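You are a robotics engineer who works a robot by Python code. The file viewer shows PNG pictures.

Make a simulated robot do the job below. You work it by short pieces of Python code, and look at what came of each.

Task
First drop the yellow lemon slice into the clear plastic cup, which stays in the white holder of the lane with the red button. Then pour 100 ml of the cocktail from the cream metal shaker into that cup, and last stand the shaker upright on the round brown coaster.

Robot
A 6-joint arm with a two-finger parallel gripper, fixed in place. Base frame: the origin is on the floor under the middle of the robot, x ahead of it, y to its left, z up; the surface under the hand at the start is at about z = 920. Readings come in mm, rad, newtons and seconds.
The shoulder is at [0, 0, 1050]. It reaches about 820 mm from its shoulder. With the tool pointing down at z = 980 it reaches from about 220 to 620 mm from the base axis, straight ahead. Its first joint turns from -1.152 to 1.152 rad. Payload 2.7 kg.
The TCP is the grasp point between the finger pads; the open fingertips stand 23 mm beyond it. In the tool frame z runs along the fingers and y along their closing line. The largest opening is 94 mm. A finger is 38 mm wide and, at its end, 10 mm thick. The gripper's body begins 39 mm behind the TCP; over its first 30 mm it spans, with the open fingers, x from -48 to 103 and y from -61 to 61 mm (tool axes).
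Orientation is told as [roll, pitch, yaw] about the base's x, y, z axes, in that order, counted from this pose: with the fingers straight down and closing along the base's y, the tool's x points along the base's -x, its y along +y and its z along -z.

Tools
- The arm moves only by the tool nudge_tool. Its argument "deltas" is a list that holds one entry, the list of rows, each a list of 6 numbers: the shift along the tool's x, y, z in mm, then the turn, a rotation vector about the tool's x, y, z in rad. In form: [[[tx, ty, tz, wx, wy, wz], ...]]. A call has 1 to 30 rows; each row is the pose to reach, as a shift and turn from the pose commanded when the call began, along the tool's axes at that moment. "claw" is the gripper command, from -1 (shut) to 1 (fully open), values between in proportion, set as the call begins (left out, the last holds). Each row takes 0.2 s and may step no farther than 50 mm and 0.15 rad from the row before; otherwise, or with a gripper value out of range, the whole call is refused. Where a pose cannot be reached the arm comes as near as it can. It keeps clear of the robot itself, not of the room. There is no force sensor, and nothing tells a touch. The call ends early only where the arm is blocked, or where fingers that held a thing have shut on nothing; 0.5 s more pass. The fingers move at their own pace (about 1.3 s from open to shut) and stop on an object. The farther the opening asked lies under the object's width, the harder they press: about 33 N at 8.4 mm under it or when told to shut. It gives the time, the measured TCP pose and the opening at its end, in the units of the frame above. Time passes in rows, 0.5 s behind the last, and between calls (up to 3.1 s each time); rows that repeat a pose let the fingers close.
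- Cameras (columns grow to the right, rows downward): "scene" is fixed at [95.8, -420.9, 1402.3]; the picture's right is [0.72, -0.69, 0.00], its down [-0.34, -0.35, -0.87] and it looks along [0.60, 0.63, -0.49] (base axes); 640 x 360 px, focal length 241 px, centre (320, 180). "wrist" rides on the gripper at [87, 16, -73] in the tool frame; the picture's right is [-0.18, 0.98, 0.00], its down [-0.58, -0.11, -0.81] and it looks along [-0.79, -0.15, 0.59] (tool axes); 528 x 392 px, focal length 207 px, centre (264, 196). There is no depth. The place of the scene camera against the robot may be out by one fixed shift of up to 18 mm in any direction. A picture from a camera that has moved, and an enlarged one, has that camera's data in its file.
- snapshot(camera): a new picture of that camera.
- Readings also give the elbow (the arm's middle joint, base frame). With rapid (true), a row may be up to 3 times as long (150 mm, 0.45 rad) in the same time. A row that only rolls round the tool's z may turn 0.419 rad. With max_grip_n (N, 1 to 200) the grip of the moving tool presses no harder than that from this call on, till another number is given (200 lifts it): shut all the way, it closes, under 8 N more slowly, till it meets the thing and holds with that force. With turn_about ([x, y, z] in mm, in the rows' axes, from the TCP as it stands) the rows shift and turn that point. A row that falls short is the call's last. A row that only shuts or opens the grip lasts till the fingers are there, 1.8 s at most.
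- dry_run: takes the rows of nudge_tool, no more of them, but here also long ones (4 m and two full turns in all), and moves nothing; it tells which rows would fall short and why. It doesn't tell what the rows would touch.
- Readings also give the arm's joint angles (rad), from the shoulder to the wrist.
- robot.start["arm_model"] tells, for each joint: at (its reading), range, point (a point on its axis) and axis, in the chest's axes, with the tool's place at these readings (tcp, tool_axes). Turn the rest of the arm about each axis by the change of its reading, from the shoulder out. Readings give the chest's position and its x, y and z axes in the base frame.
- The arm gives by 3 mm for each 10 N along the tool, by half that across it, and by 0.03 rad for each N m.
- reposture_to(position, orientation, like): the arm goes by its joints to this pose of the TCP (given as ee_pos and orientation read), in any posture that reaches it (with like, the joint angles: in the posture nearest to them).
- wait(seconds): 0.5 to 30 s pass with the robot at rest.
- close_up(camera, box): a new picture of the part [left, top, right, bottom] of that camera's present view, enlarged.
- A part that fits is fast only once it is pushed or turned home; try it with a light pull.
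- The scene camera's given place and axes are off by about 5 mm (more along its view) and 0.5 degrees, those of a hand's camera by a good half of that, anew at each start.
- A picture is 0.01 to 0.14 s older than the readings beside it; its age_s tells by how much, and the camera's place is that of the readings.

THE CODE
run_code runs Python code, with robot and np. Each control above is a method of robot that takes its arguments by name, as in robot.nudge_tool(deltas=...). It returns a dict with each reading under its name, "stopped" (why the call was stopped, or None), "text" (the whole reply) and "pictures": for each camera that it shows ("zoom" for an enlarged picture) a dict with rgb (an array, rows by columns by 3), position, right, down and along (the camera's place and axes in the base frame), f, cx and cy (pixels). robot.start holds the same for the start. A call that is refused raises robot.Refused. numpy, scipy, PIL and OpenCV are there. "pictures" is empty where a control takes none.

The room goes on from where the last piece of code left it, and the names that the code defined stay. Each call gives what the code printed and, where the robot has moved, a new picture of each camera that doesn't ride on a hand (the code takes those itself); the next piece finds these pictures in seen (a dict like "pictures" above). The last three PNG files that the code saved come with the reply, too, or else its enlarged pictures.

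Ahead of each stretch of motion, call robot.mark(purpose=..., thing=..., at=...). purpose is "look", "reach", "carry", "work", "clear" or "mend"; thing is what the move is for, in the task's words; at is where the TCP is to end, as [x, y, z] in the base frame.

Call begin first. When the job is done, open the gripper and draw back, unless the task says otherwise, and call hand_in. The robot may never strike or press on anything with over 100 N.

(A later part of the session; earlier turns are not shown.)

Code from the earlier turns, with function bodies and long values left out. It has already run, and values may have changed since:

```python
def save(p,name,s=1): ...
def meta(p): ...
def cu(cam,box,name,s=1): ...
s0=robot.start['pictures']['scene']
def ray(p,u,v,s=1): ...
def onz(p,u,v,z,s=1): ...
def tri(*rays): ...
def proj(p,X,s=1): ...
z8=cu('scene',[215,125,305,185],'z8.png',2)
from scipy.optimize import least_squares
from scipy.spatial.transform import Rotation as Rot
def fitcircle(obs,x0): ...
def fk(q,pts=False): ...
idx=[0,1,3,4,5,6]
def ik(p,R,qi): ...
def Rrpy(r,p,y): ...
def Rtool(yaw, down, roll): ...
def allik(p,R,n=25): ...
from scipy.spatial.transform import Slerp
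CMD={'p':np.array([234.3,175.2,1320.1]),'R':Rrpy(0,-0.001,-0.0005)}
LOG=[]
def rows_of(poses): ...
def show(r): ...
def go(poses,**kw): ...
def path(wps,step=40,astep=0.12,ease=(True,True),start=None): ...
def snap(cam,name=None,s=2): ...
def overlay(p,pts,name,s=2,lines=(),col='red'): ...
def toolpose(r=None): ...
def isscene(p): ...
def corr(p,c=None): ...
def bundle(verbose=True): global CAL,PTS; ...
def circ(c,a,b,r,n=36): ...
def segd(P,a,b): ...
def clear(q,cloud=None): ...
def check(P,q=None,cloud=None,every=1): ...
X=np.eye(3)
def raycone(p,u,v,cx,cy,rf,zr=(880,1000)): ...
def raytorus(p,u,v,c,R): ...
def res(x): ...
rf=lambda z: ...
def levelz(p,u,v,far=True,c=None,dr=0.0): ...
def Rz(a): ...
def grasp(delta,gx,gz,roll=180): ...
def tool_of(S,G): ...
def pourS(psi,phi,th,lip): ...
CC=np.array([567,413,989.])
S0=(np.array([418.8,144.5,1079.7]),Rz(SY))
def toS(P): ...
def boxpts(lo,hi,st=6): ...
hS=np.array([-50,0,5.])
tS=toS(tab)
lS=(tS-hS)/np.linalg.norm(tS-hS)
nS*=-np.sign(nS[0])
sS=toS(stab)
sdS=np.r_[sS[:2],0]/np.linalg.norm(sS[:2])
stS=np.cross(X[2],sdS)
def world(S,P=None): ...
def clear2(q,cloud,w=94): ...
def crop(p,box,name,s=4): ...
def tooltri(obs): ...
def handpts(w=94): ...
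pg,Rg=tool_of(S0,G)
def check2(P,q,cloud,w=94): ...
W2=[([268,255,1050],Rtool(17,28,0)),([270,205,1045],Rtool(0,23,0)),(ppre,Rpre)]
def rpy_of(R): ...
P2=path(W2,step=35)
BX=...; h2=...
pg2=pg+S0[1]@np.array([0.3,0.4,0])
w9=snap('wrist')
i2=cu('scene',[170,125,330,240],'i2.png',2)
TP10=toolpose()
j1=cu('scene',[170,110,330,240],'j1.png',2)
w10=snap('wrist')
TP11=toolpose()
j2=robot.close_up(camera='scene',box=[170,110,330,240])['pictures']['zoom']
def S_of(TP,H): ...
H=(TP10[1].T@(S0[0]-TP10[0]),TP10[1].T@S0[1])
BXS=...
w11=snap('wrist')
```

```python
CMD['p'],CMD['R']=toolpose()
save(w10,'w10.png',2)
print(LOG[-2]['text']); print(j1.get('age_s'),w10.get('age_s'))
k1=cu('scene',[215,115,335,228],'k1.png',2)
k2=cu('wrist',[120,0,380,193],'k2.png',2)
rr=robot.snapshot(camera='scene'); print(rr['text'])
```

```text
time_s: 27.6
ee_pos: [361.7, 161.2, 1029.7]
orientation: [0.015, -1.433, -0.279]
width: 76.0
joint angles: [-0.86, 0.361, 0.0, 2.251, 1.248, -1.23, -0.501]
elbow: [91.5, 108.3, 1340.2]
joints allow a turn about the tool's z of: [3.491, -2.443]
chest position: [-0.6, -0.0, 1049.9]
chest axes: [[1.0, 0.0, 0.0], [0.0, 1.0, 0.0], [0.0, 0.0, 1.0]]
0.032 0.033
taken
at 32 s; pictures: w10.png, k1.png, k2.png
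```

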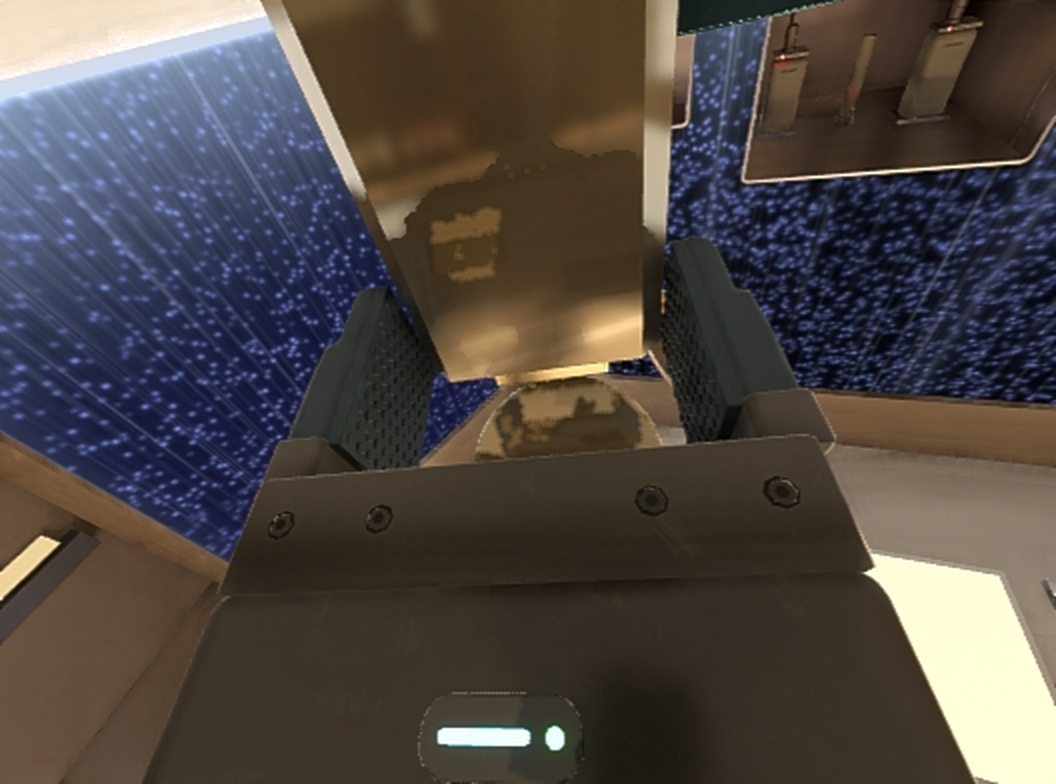

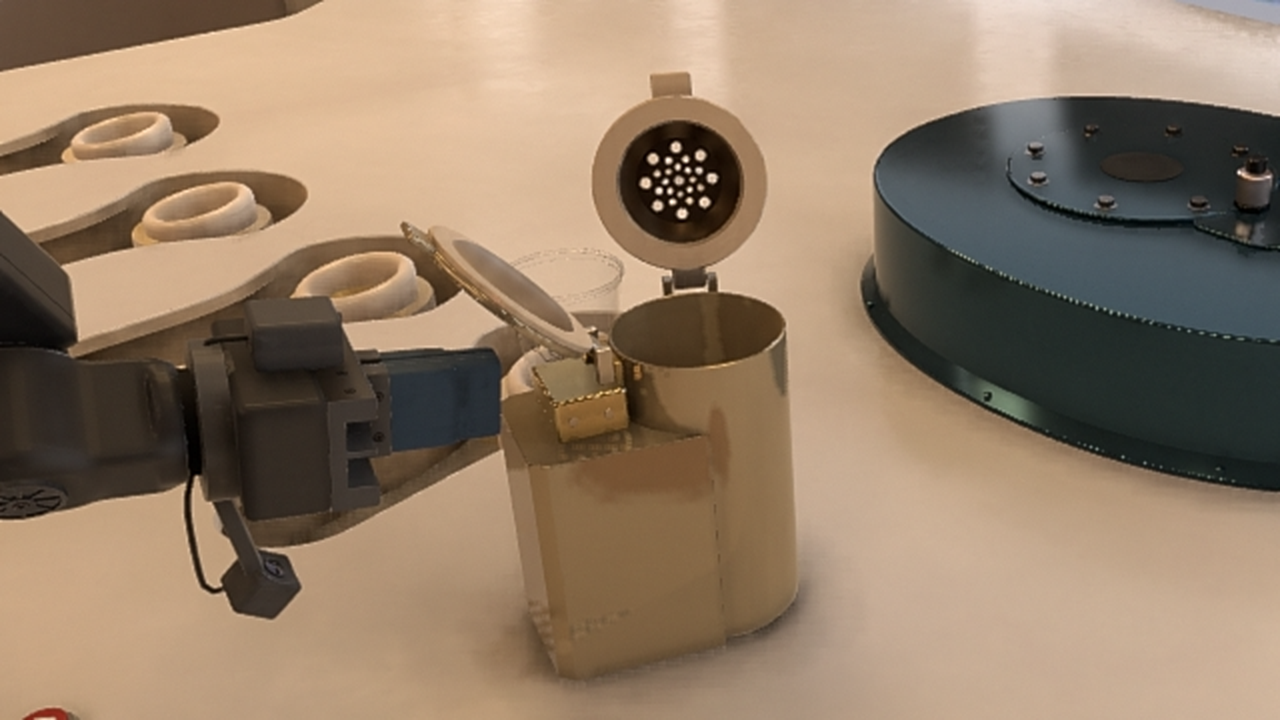

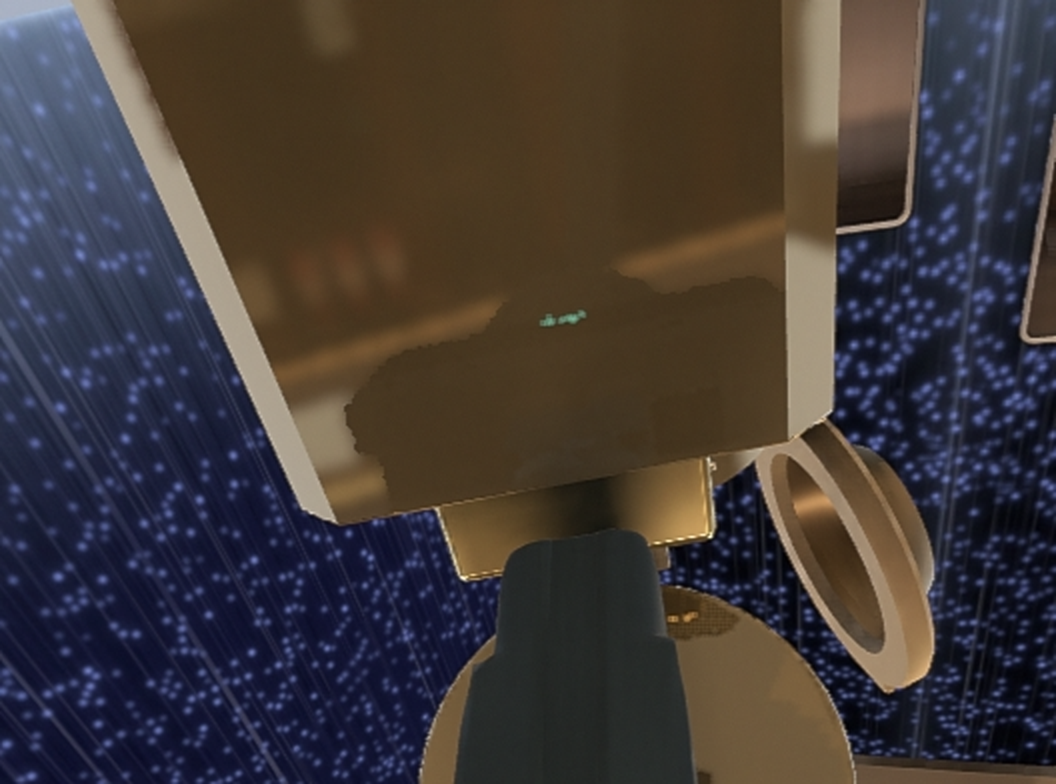

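```python
MP={'c1':[-89,-37.3,-35.3],'c2':[-95,-31,-35.3],'c3':[-95,31,-35.3],'c4':[-89,37.3,-35.3],'cf':[-12,-42.3,-35.3],'cb':[-95,-31,-159.5],'cbf':[-12,-42,-159.5],'tab':list(tS),'hb1':[-78,-21.3,-13.6],'hb2':[-78,21.3,-13.6]}
def fitplanar(obs,x0=(470,130,-15)):
    def res(x):
        S=(np.array([x[0],x[1],1079.7]),Rz(x[2])); out=[]
        for p,k,u,v in obs:
            P=world(S,np.array(MP[k])); o,d=ray(corr(p),u,v,2); out+=list(np.cross(P-o,d))
        return out
    f=least_squares(res,x0); return f.x,np.abs(f.fun).max(),toS(np.r_[f.x[:2],1079.7])
print('j1',fitplanar([(j1,'cf',817,409),(j1,'cb',688,619),(j1,'cbf',833,592),(j1,'tab',552,230),(j1,'c3',633,385),(j1,'hb1',686,384),(j1,'hb2',665,351)]))
print('w10',fitplanar([(w10,'c2',450,382),(w10,'c3',642,357),(w10,'c4',660,339)]))
NOW=fitplanar([(k1,'cf',709,435),(k1,'cb',558,674),(k1,'cbf',725,644),(k1,'tab',405,225),(k1,'hb1',556,404),(k1,'hb2',533,367),(k2,'c1',300,507),(k2,'c2',336,523),(k2,'c3',789,440),(k2,'c4',833,410)]); print('now',NOW)
crop(j1,[520,300,920,660],'o1.png',2)
crop(i2,[440,280,860,660],'o2.png',2)
```

```text
j1 (array([467.765, 134.568, -15.01 ]), np.float64(6.459620596264585), array([49.862,  3.166,  0.   ]))
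w10 (array([468.334, 132.39 , -16.782]), np.float64(1.0018934542358835), array([50.979,  1.211,  0.   ]))
now (array([478.863, 130.426, -15.797]), np.float64(6.9787834382795495), array([61.656,  2.059,  0.   ]))
at 32 s; pictures: o1.png, o2.png
```

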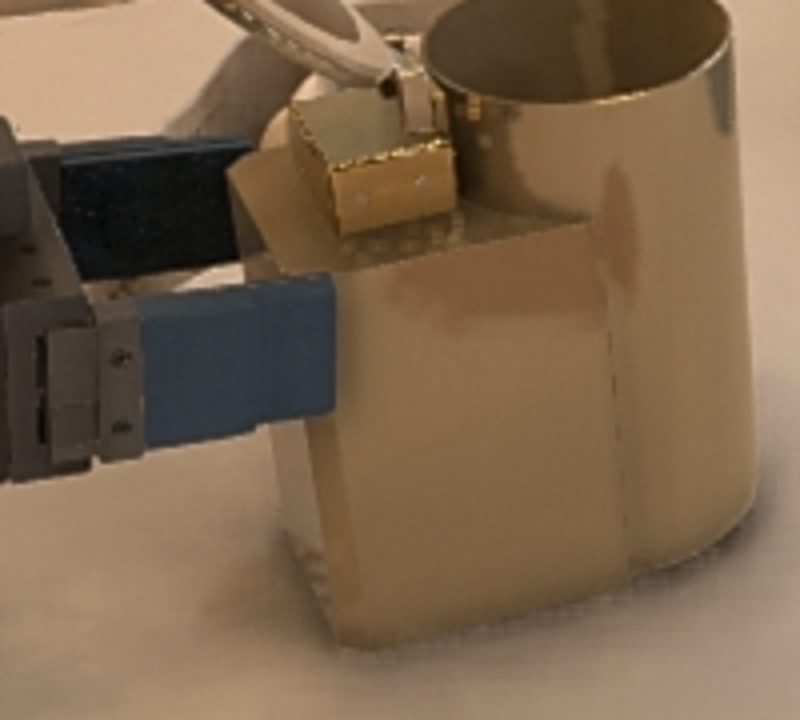

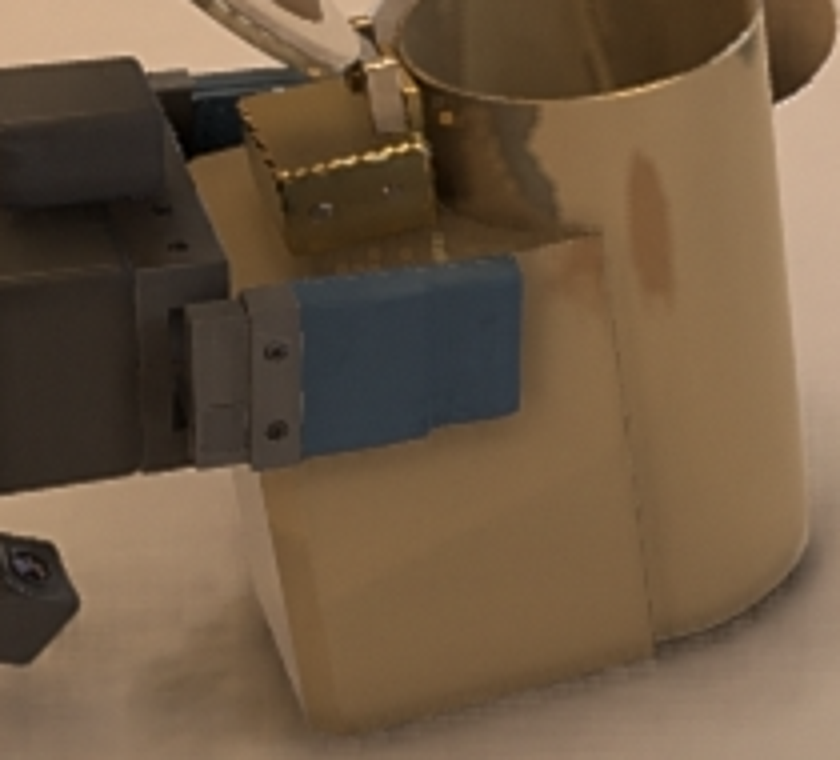

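```python
NOW=fitplanar([(k1,'cf',709,435),(k1,'cb',558,674),(k1,'cbf',725,644),(k1,'hb1',556,404),(k1,'hb2',533,367),(k2,'c1',300,507),(k2,'c2',336,523),(k2,'c3',789,440),(k2,'c4',833,410),(k2,'hb1',463,580),(k2,'hb2',714,538)]); print('now',NOW)
S1=(np.r_[NOW[0][:2],1079.7],Rz(NOW[0][2]))
HB=[np.array([[-43,y,-35.3],[-78,y,-35.3],[-78,y,-13.6],[-43,y,-13.6],[-43,y,-35.3]]) for y in (-21.3,21.3)]
LID=[circ(hS+lS*50+nS*t,lS,X[1],46,72) for t in (-6,4)]
k3=robot.close_up(camera='scene',box=[225,140,331,200])['pictures']['zoom']
overlay(corr(k3),world(S1,np.array([tS])),'o1.png',lines=[world(S1,l) for l in HB+LID+[BXS[3]]])
overlay(corr(z8),world(S0,np.array([tS])),'o2.png',lines=[world(S0,l) for l in HB+LID+[BXS[3]]])
k4=robot.close_up(camera='wrist',box=[190,95,370,229])['pictures']['zoom']
overlay(corr(k4),[],'o3.png',lines=[world(S1,l) for l in HB+LID+[BXS[0]]])
```

```text
now (array([480.24 , 127.797, -17.62 ]), np.float64(2.383632487479076), array([63.67 , -0.121,  0.   ]))
at 32 s; pictures: o1.png, o2.png, o3.png
```

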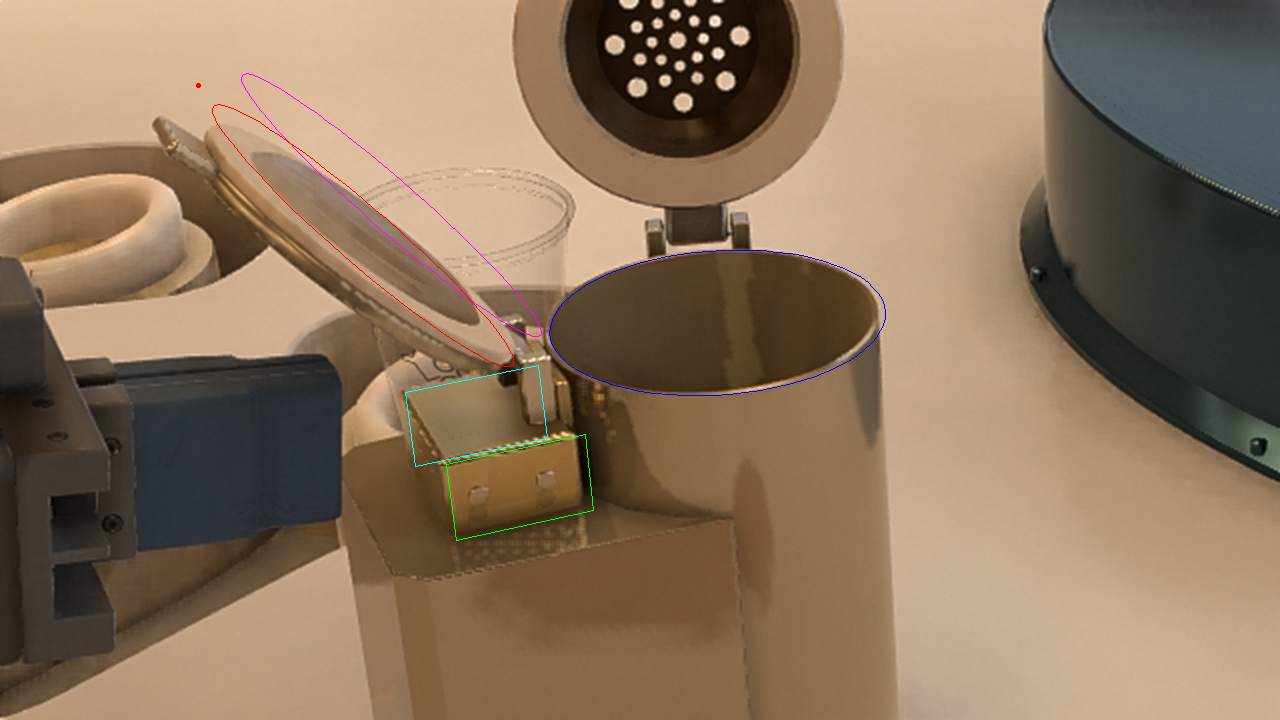

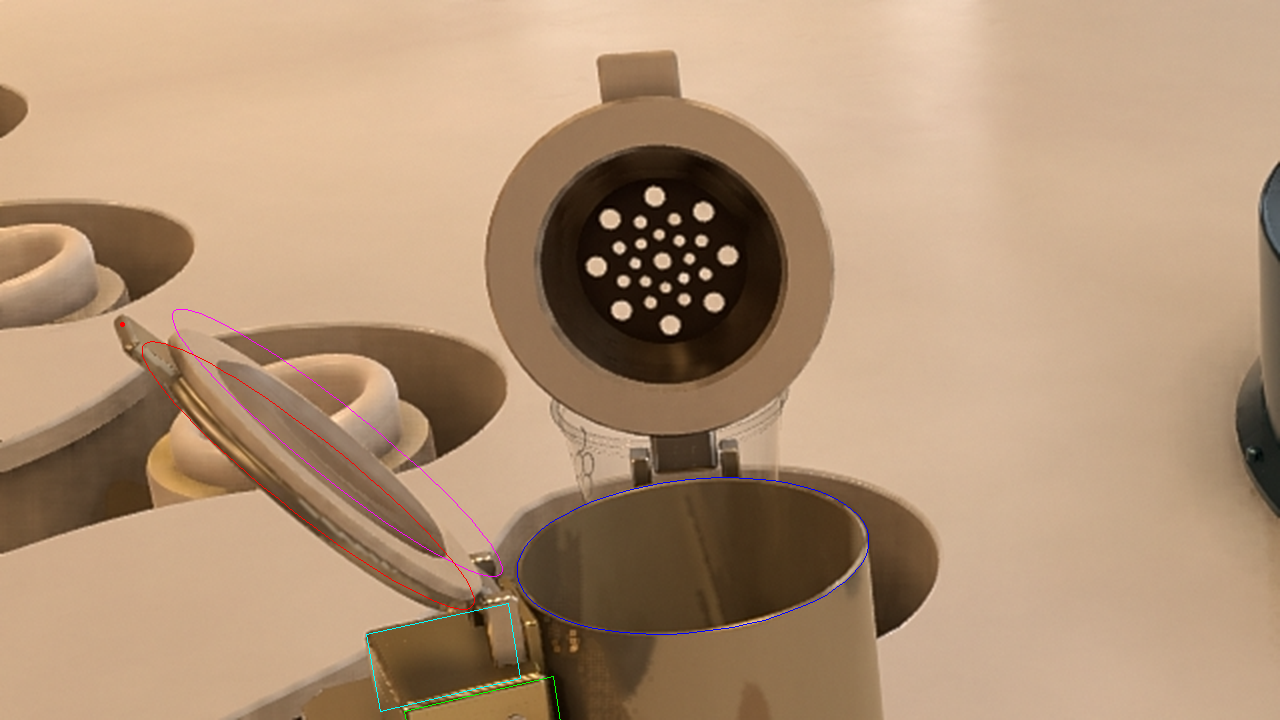

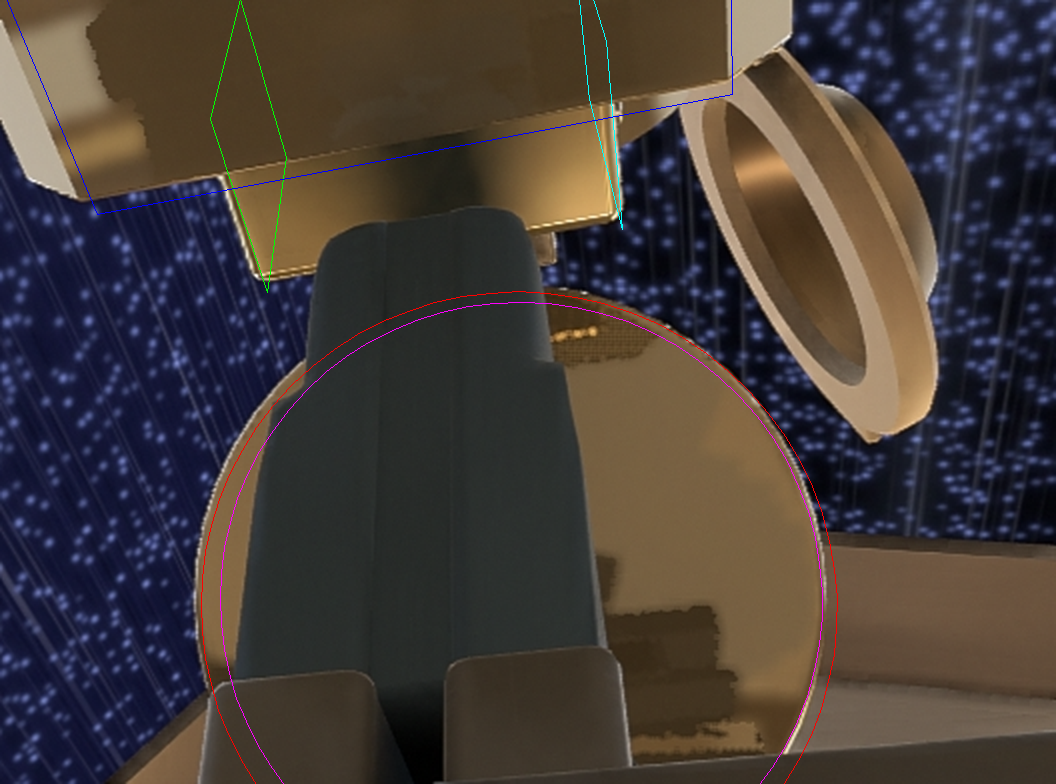

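```python
for p,uv,S in [(z8,(120,318),S0),(h2,(624,162),S0),(i2,(432,166),S0),(j1,(550,227),(np.array([468.3,132.4,1079.7]),Rz(-16.8))),(k3,(157,118),S1)]:
    o,d=ray(corr(p),*uv,2); o=(o-S[0])@S[1]; d=d@S[1]; q=o+d*(12-o[1])/d[1]; print(q.round(1),np.degrees(np.arctan2(q[2]-2,q[0]+52)).round(1))
for p,uv,S in [(z8,(662,261),S0),(k3,(678,40),S1)]:
    o,d=ray(corr(p),*uv,2); o=(o-S[0])@S[1]; d=d@S[1]; q=o+d*(85-o@sdS)/(d@sdS); print('strainer',q.round(1))
G2=grasp(0,-66,-15.2,0)
qn=np.array(LOG[-1]['joint angles'])
qg,e=ik(*tool_of(S1,G2),qn); print(tool_of(S1,G2)[0],qg[idx].round(2),e)
print([s.round(2) for s in allik(*tool_of(S1,G2))])
for phi in (-15,-30,-45,-60):
  for psi in (-25,-15,-5,5):
    d=np.array([np.cos(np.radians(psi+phi)),np.sin(np.radians(psi+phi)),0]); q=qg; em=0; Q=[]
    for th in (0,20,40,55,62,70):
        lip=CC-d*15+[0,0,max(20,160*np.cos(np.radians(th))-45)]
        q,e=ik(*tool_of(pourS(psi,phi,th,lip),G2),q); em=max(em,e); Q.append(q)
    print('  ',psi,phi,Q[0][idx].round(2),Q[2][idx].round(2),q[idx].round(2),round(em,1))
sc=corr(s0)
print('drum',[onz(sc,u,v,922).round() for u,v in [(310,163),(325,179),(360,189),(400,191),(419,178)]])
print('next holder',onz(corr(k3),95,215,935,2))
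```

```text
[-118.1   12.    81.4] 129.8
[-117.5   12.    81.3] 129.6
[-117.8   12.    81.3] 129.7
[-125.6   12.    72.5] 136.2
[-127.4   12.    73.7] 136.5
strainer [21.5 82.2 45.1]
strainer [19.5 82.8 45.3]
[ 417.336  147.775 1064.5  ] [-0.73  0.4   2.13  1.12 -1.27 -0.55] 2.8871098110374584e-13
[array([-0.73,  0.4 ,  0.  ,  2.13,  1.12, -1.27, -0.55]), array([-0.58,  0.37,  0.  ,  2.39, -2.22,  1.34,  2.85])]
   -25 -15 [-1.06  1.25  0.38  1.57 -1.5  -1.52] [-0.92  1.2   0.06  2.29 -1.53 -1.77] [-0.72  1.16  0.13  2.85 -1.5  -1.81] 9.6
   -15 -15 [-1.06  0.98  0.9   1.49 -1.33 -1.25] [-0.9   0.86  0.71  2.3  -1.2  -1.67] [-0.71  1.    0.43  2.86 -1.34 -1.93] 8.9
   -5 -15 [-1.04  0.82  1.21  1.36 -1.18 -1.07] [-0.87  0.69  1.    2.31 -0.96 -1.73] [-0.7   0.87  0.69  2.86 -1.17 -2.07] 20.6
   5 -15 [-1.01  0.7   1.45  1.18 -1.04 -0.89] [-0.81  0.58  1.2   2.36 -0.74 -1.86] [-0.68  0.79  0.84  2.86 -1.07 -2.22] 33.9
   -25 -30 [-1.05  1.42  0.03  1.58 -1.48 -1.69] [-0.94  1.23  0.06  2.23 -1.47 -1.59] [-0.75  0.94  0.58  2.73 -1.14 -1.44] 7.1
   -15 -30 [-1.05  1.04  0.78  1.51 -1.32 -1.31] [-0.92  0.88  0.72  2.22 -1.14 -1.46] [-0.71  0.82  0.83  2.82 -0.95 -1.62] 0.0
   -5 -30 [-1.04  0.86  1.13  1.38 -1.17 -1.11] [-0.88  0.71  1.02  2.21 -0.89 -1.48] [-0.69  0.73  0.99  2.86 -0.82 -1.79] 10.7
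   5 -30 [-1.02  0.73  1.38  1.2  -1.03 -0.93] [-0.83  0.59  1.22  2.24 -0.66 -1.58] [-0.67  0.67  1.11  2.86 -0.71 -1.93] 29.6
   -25 -45 [-1.04  1.42  0.03  1.58 -1.43 -1.69] [-0.95  1.26  0.05  2.11 -1.41 -1.41] [-0.82  1.25  0.03  2.54 -1.34 -1.24] 28.1
   -15 -45 [-1.04  1.1   0.66  1.52 -1.31 -1.37] [-0.94  0.92  0.71  2.07 -1.1  -1.23] [-0.77  0.77  0.99  2.49 -0.75 -1.13] 0.0
   -5 -45 [-1.04  0.91  1.03  1.4  -1.16 -1.16] [-0.91  0.75  1.01  2.03 -0.86 -1.2 ] [-0.72  0.68  1.16  2.63 -0.55 -1.37] 0.0
   5 -45 [-1.02  0.78  1.3   1.22 -1.02 -0.97] [-0.87  0.62  1.23  2.   -0.63 -1.21] [-0.66  0.62  1.3   2.86 -0.39 -1.71] 4.3
   -25 -60 [-1.02  1.42  0.03  1.59 -1.39 -1.69] [-0.97  1.32  0.04  1.96 -1.36 -1.24] [-0.89  1.31  0.03  2.21 -1.29 -0.89] 28.1
   -15 -60 [-1.03  1.17  0.52  1.54 -1.29 -1.44] [-0.96  1.    0.65  1.9  -1.12 -1.02] [-0.87  0.82  0.99  2.03 -0.78 -0.55] 0.0
   -5 -60 [-1.02  0.96  0.94  1.41 -1.14 -1.21] [-0.95  0.81  0.98  1.81 -0.89 -0.91] [-0.83  0.72  1.18  1.98 -0.56 -0.57] 0.0
   5 -60 [-1.01  0.82  1.22  1.24 -1.   -1.01] [-0.91  0.69  1.21  1.7  -0.68 -0.83] [-0.77  0.64  1.31  1.97 -0.34 -0.65] 0.0
drum [array([777., 348., 922.]), array([718., 187., 922.]), array([760.,  36., 922.]), array([860., -78., 922.]), array([1011.,  -79.,  922.])]
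next holder [525.972 626.942 935.   ]
at 32 s; pictures: none, as the robot has not moved
```

```python
hS=np.array([-52,0,3.]); lS=np.array([np.cos(np.radians(135)),0,np.sin(np.radians(135))]); tS=hS+lS*105; nS=np.array([-lS[2],0,lS[0]])
SHK=np.vstack([circ(np.array([0,0,z]),X[0],X[1],43,48) for z in np.linspace(-160,0,28)]+[boxpts([-95,-39,-160],[-20,39,-35.3]),boxpts([-78,-21.3,-35],[-43,21.3,-13.6])]
 +[circ(hS+lS*50+nS*t,lS,X[1],r,48) for r in (10,20,30,38,46) for t in (-4,7)]+[[tS+12*X[1],tS-12*X[1],tS]]
 +[circ(sS-[0,0,57]+sdS*t,stS,X[2],r,48) for r,t in ((46,-5),(46,5),(32,12),(22,25),(10,25))]+[[sS]])
S1=(np.array([480.2,127.9,1079.7]),Rz(-17.2))
pa,Ra=tool_of(S1,G2)
pA,RA=tool_of(S1,grasp(2,-108,-13.5,0))
sl=Slerp([0,1],Rot.from_matrix([CMD['R'],RA]))
P=[(CMD['p']+(pA-CMD['p'])*t**1.5,sl(t).as_matrix()) for t in np.linspace(0,1,7)[1:]]+path([(pa,Ra)],step=14,start=(pA,RA),ease=(True,True))
check2(P,qn,world(S1),80)
robot.mark(purpose='mend',thing='cream metal shaker',at=[float(x) for x in pa.round()])
r=go(P,claw=0.8)
TP12=toolpose()
m1=robot.close_up(camera='scene',box=[215,135,335,203])['pictures']['zoom']
overlay(corr(m1),[],'o1.png',lines=[world(S1,l) for l in HB+[BXS[3]]])
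w12=snap('wrist'); overlay(corr(w12),[],'o2.png',lines=[world(S1,l) for l in [BXS[0]]])
```

```text
0 [ 364.  164. 1071.] [-0.85  0.24  2.23  1.29 -1.2  -0.64] 0.0 [256. 121.  77.   6.  42. 101.] zmin 967
1 [ 366.  163. 1070.] [-0.85  0.26  2.22  1.27 -1.22 -0.63] 0.0 [253. 121.  77.   5.  42.  98.] zmin 964
2 [ 368.  163. 1069.] [-0.85  0.27  2.22  1.26 -1.24 -0.61] 0.0 [250. 120.  77.   4.  41.  94.] zmin 962
3 [ 371.  162. 1068.] [-0.85  0.29  2.21  1.25 -1.26 -0.6 ] 0.0 [246. 119.  76.   4.  41.  90.] zmin 960
4 [ 374.  161. 1067.] [-0.84  0.31  2.21  1.24 -1.28 -0.59] 0.0 [242. 118.  76.   3.  40.  85.] zmin 957
5 [ 377.  160. 1066.] [-0.83  0.33  2.2   1.23 -1.3  -0.57] 0.0 [238. 116.  75.   3.  40.  80.] zmin 955
6 [ 380.  159. 1066.] [-0.82  0.33  2.2   1.22 -1.29 -0.57] 0.0 [237. 113.  73.   2.  38.  76.] zmin 954
7 [ 387.  157. 1066.] [-0.81  0.34  2.19  1.2  -1.29 -0.57] 0.0 [234. 107.  68.   2.  33.  68.] zmin 953
8 [ 397.  154. 1065.] [-0.78  0.36  2.17  1.17 -1.28 -0.56] 0.0 [229.  98.  60.   2.  27.  57.] zmin 952
9 [ 407.  151. 1065.] [-0.76  0.38  2.15  1.14 -1.28 -0.55] 0.0 [223.  89.  49.   2.  20.  46.] zmin 951
10 [ 414.  148. 1065.] [-0.74  0.39  2.14  1.12 -1.27 -0.55] 0.0 [220.  83.  42.   2.  14.  38.] zmin 950
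11 [ 417.  147. 1064.] [-0.73  0.39  2.13  1.12 -1.27 -0.55] 0.0 [218.  80.  39.   2.  11.  34.] zmin 950
t 34.9 pos [417.0, 146.5, 1063.6] ori [-0.344, -1.564, 0.039] w 84.7 q [-0.73, 0.394, 0.0, 2.133, 1.121, -1.265, -0.548] stopped None
  err [-0.152 -0.917 -0.9  ] [-0.     0.007 -0.005]
at 35 s; pictures: scene, o1.png, o2.png
```

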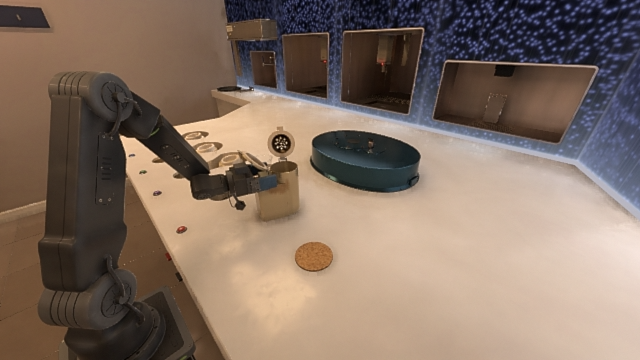

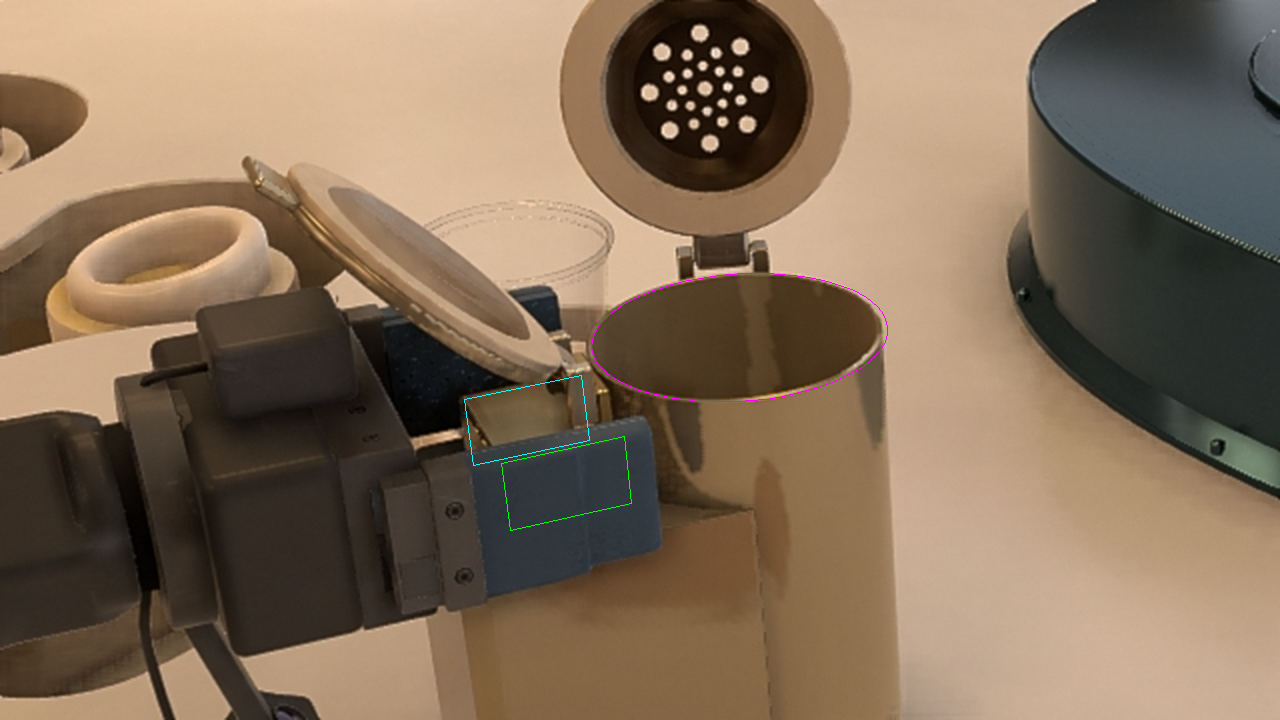

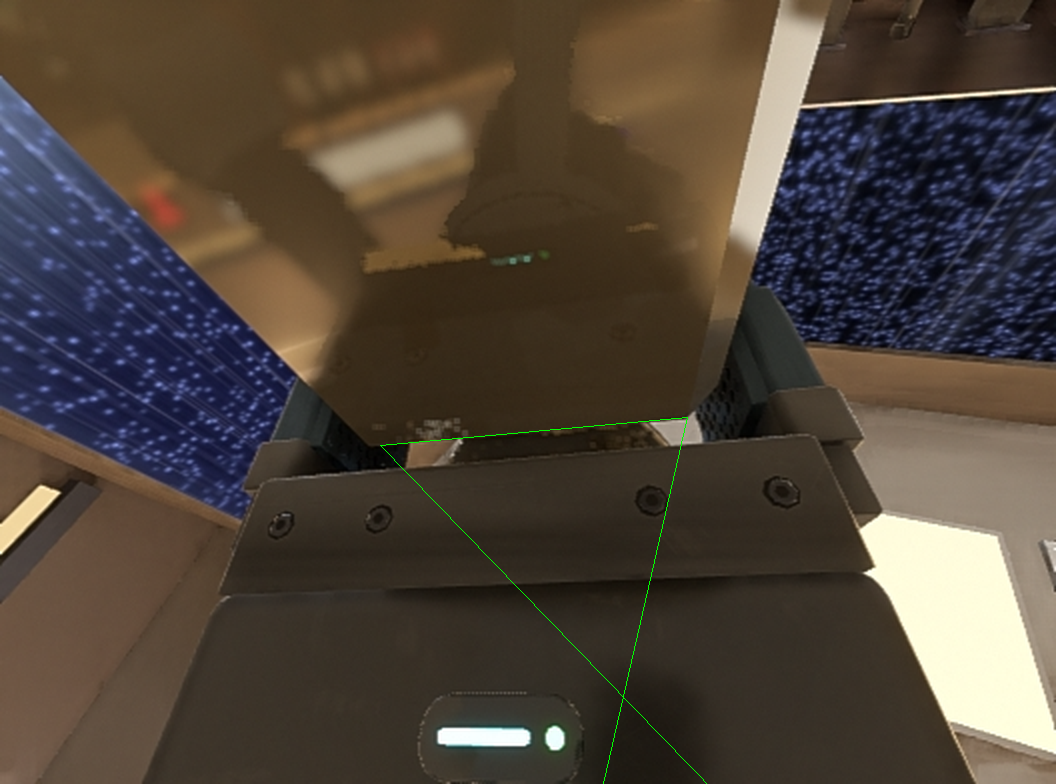

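```python
pa2=CMD['p']+[0,0,1.6]
r=go([(pa2,Ra)]*8,claw=-1,max_grip_n=7.5)
TP13=toolpose()
m2=robot.close_up(camera='scene',box=[215,135,335,203])['pictures']['zoom']
overlay(corr(m2),[],'o1.png',lines=[world(S1,l) for l in HB+[BXS[3]]])
w13=snap('wrist','w13.png')
```

```text
t 37.0 pos [417.4, 146.4, 1064.4] ori [-0.65, -1.572, 0.35] w 60.5 q [-0.731, 0.393, 0.0, 2.133, 1.119, -1.271, -0.546] stopped None
  err [ 0.248 -1.017 -1.7  ] [ 0.    -0.001  0.   ]
at 38 s; pictures: scene, o1.png, w13.png
```

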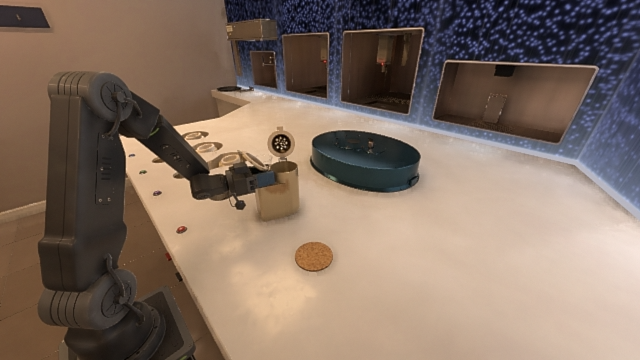

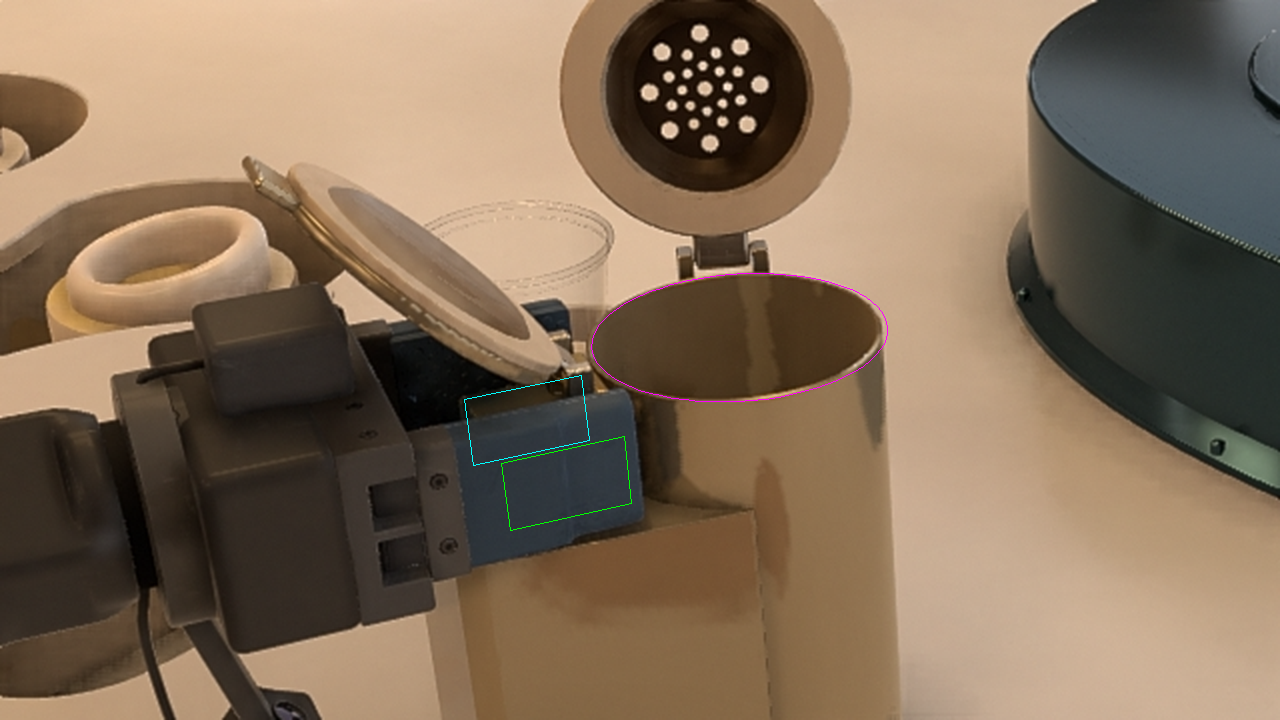

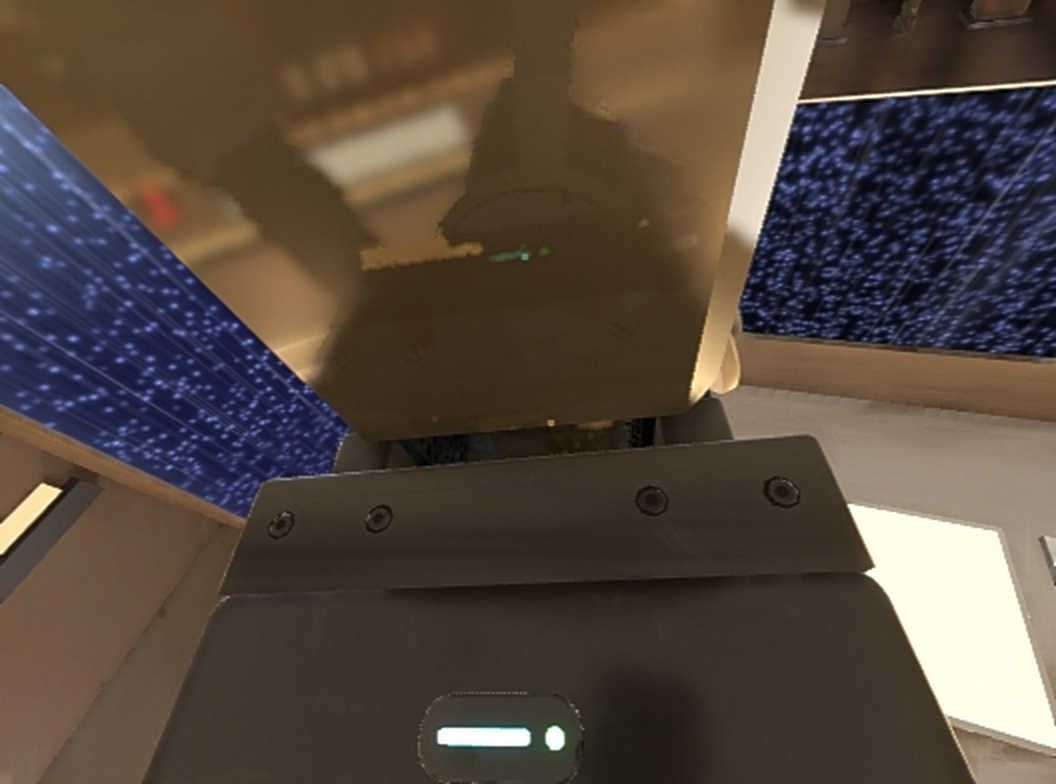

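```python
r=robot.wait(seconds=0.6); LOG.append(r); show(r)
TP13=toolpose()
m2=robot.close_up(camera='scene',box=[215,135,335,203])['pictures']['zoom']
overlay(corr(m2),[],'o1.png',lines=[world(S1,l) for l in HB+[BXS[3]]])
w13=snap('wrist','w13.png')
```

```text
t 38.7 pos [417.4, 146.4, 1064.4] ori [-0.495, -1.572, 0.192] w 44.2 q [-0.731, 0.393, 0.0, 2.135, 1.115, -1.269, -0.545] stopped None
at 39 s; pictures: scene, o1.png, w13.png
```

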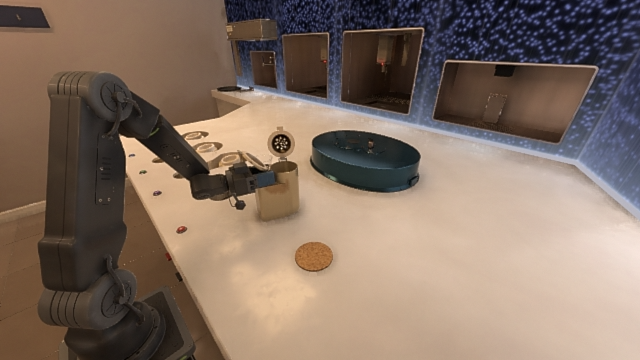

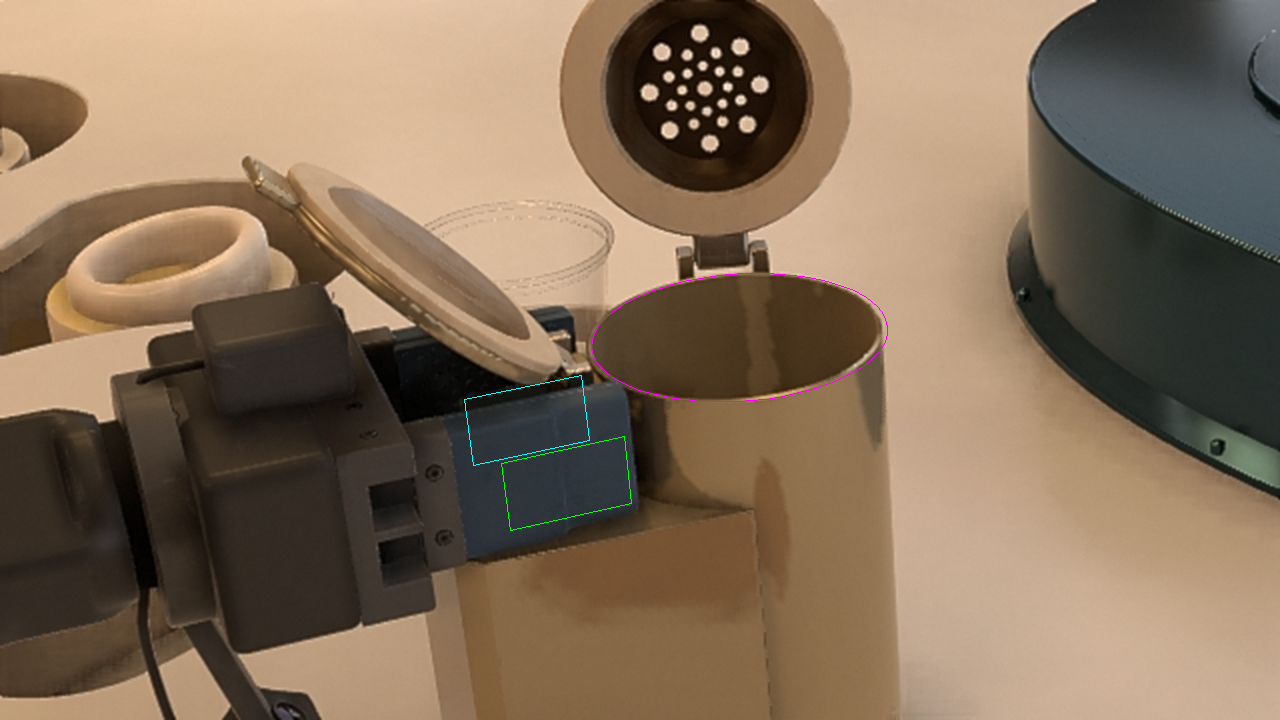

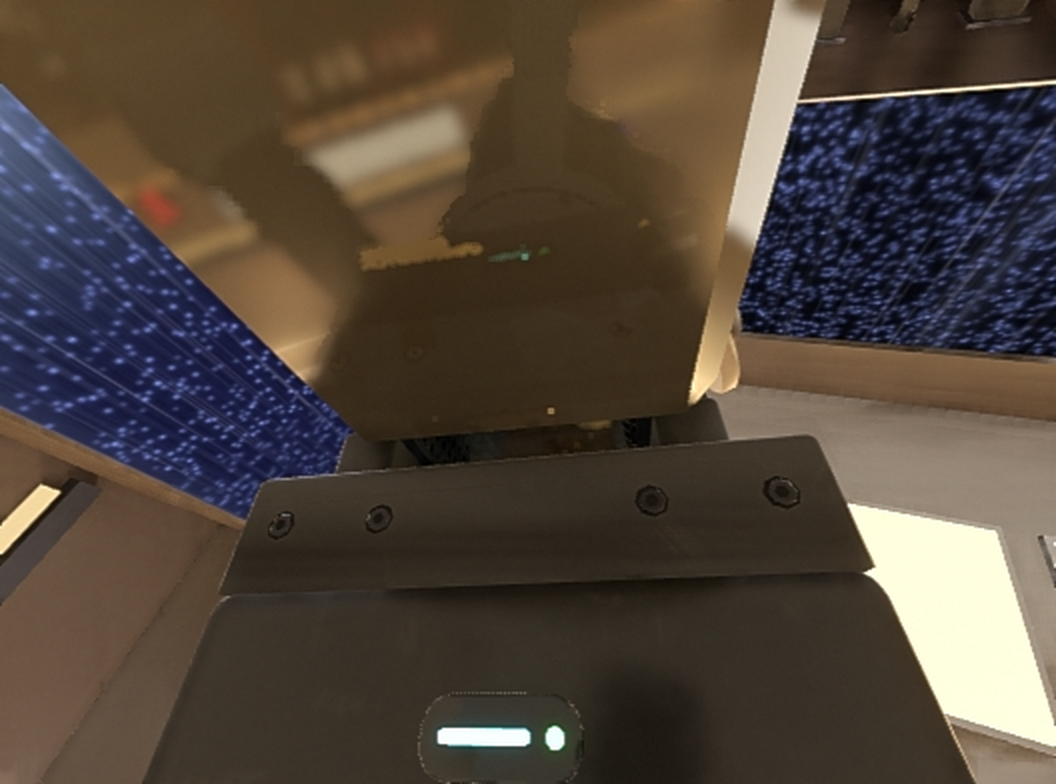

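```python
r=go([(pa2,Ra)]*3,claw=-1,max_grip_n=33)
TP14=toolpose()
m3=robot.close_up(camera='scene',box=[215,135,335,203])['pictures']['zoom']
overlay(corr(m3),[],'o1.png',lines=[world(S1,l) for l in HB+[BXS[3]]])
w14=snap('wrist','w14.png')
```

```text
t 39.4 pos [417.3, 146.5, 1064.4] ori [0.996, -1.572, -1.293] w 43.9 q [-0.731, 0.391, 0.0, 2.136, 1.114, -1.269, -0.543] stopped None
  err [ 0.148 -0.917 -1.7  ] [-0.001 -0.     0.003]
at 39 s; pictures: scene, o1.png, w14.png
```

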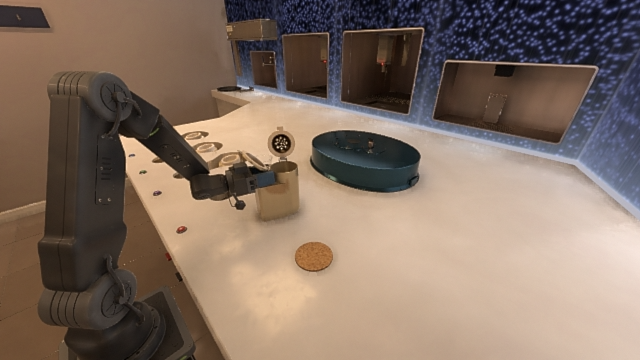

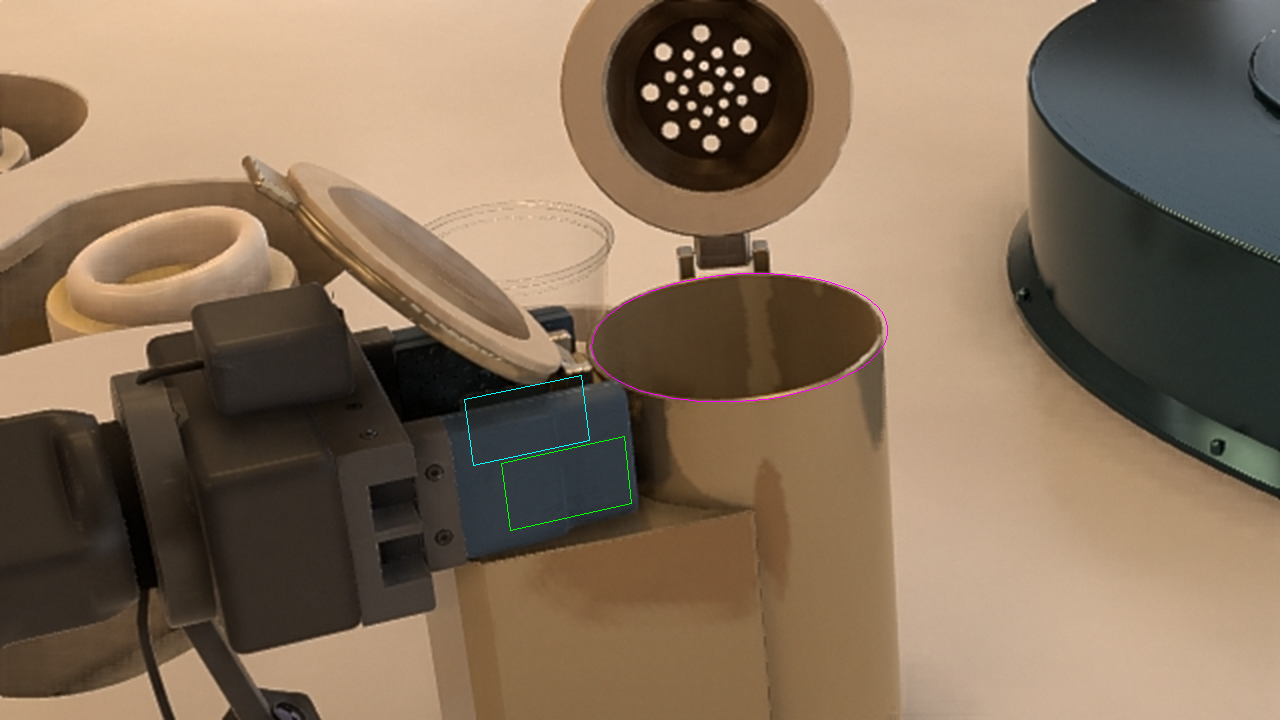

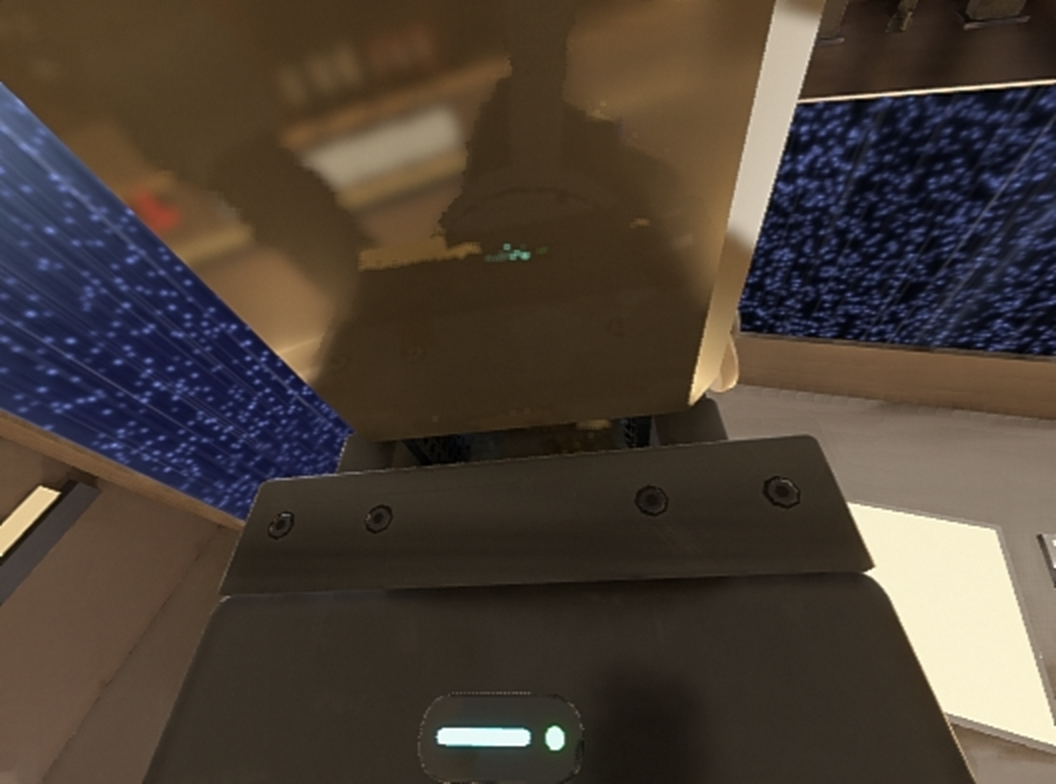

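```python
n0=robot.close_up(camera='scene',box=[200,105,340,228])['pictures']['zoom']
robot.mark(purpose='carry',thing='cream metal shaker',at=[500,470,1100])
r=go(path([(pa2+[0,2,22],Ra)],step=9))
TP15=toolpose()
H=(TP14[1].T@(S1[0]-TP14[0]),TP14[1].T@S1[1])
n1=robot.close_up(camera='scene',box=[200,105,340,228])['pictures']['zoom']
BXS.append(circ(np.array([0,0,-159.7]),X[0],X[1],43,72))
STR=np.array([19.5,82.8,45.3])
overlay(corr(n0),world(S1,STR[None]),'o0.png',lines=[world(S1,l) for l in BXS])
overlay(corr(n1),world(S_of(TP15,H),STR[None]),'o1.png',lines=[world(S_of(TP15,H),l) for l in BXS])
w15=snap('wrist','w15.png')
```

```text
t 40.7 pos [416.4, 148.5, 1087.0] ori [0.233, -1.565, -0.533] w 43.9 q [-0.733, 0.328, 0.0, 2.122, 1.145, -1.234, -0.618] stopped None
  err [-0.752 -0.917 -1.1  ] [0.003 0.005 0.   ]
at 41 s; pictures: scene, o0.png, o1.png, w15.png
```

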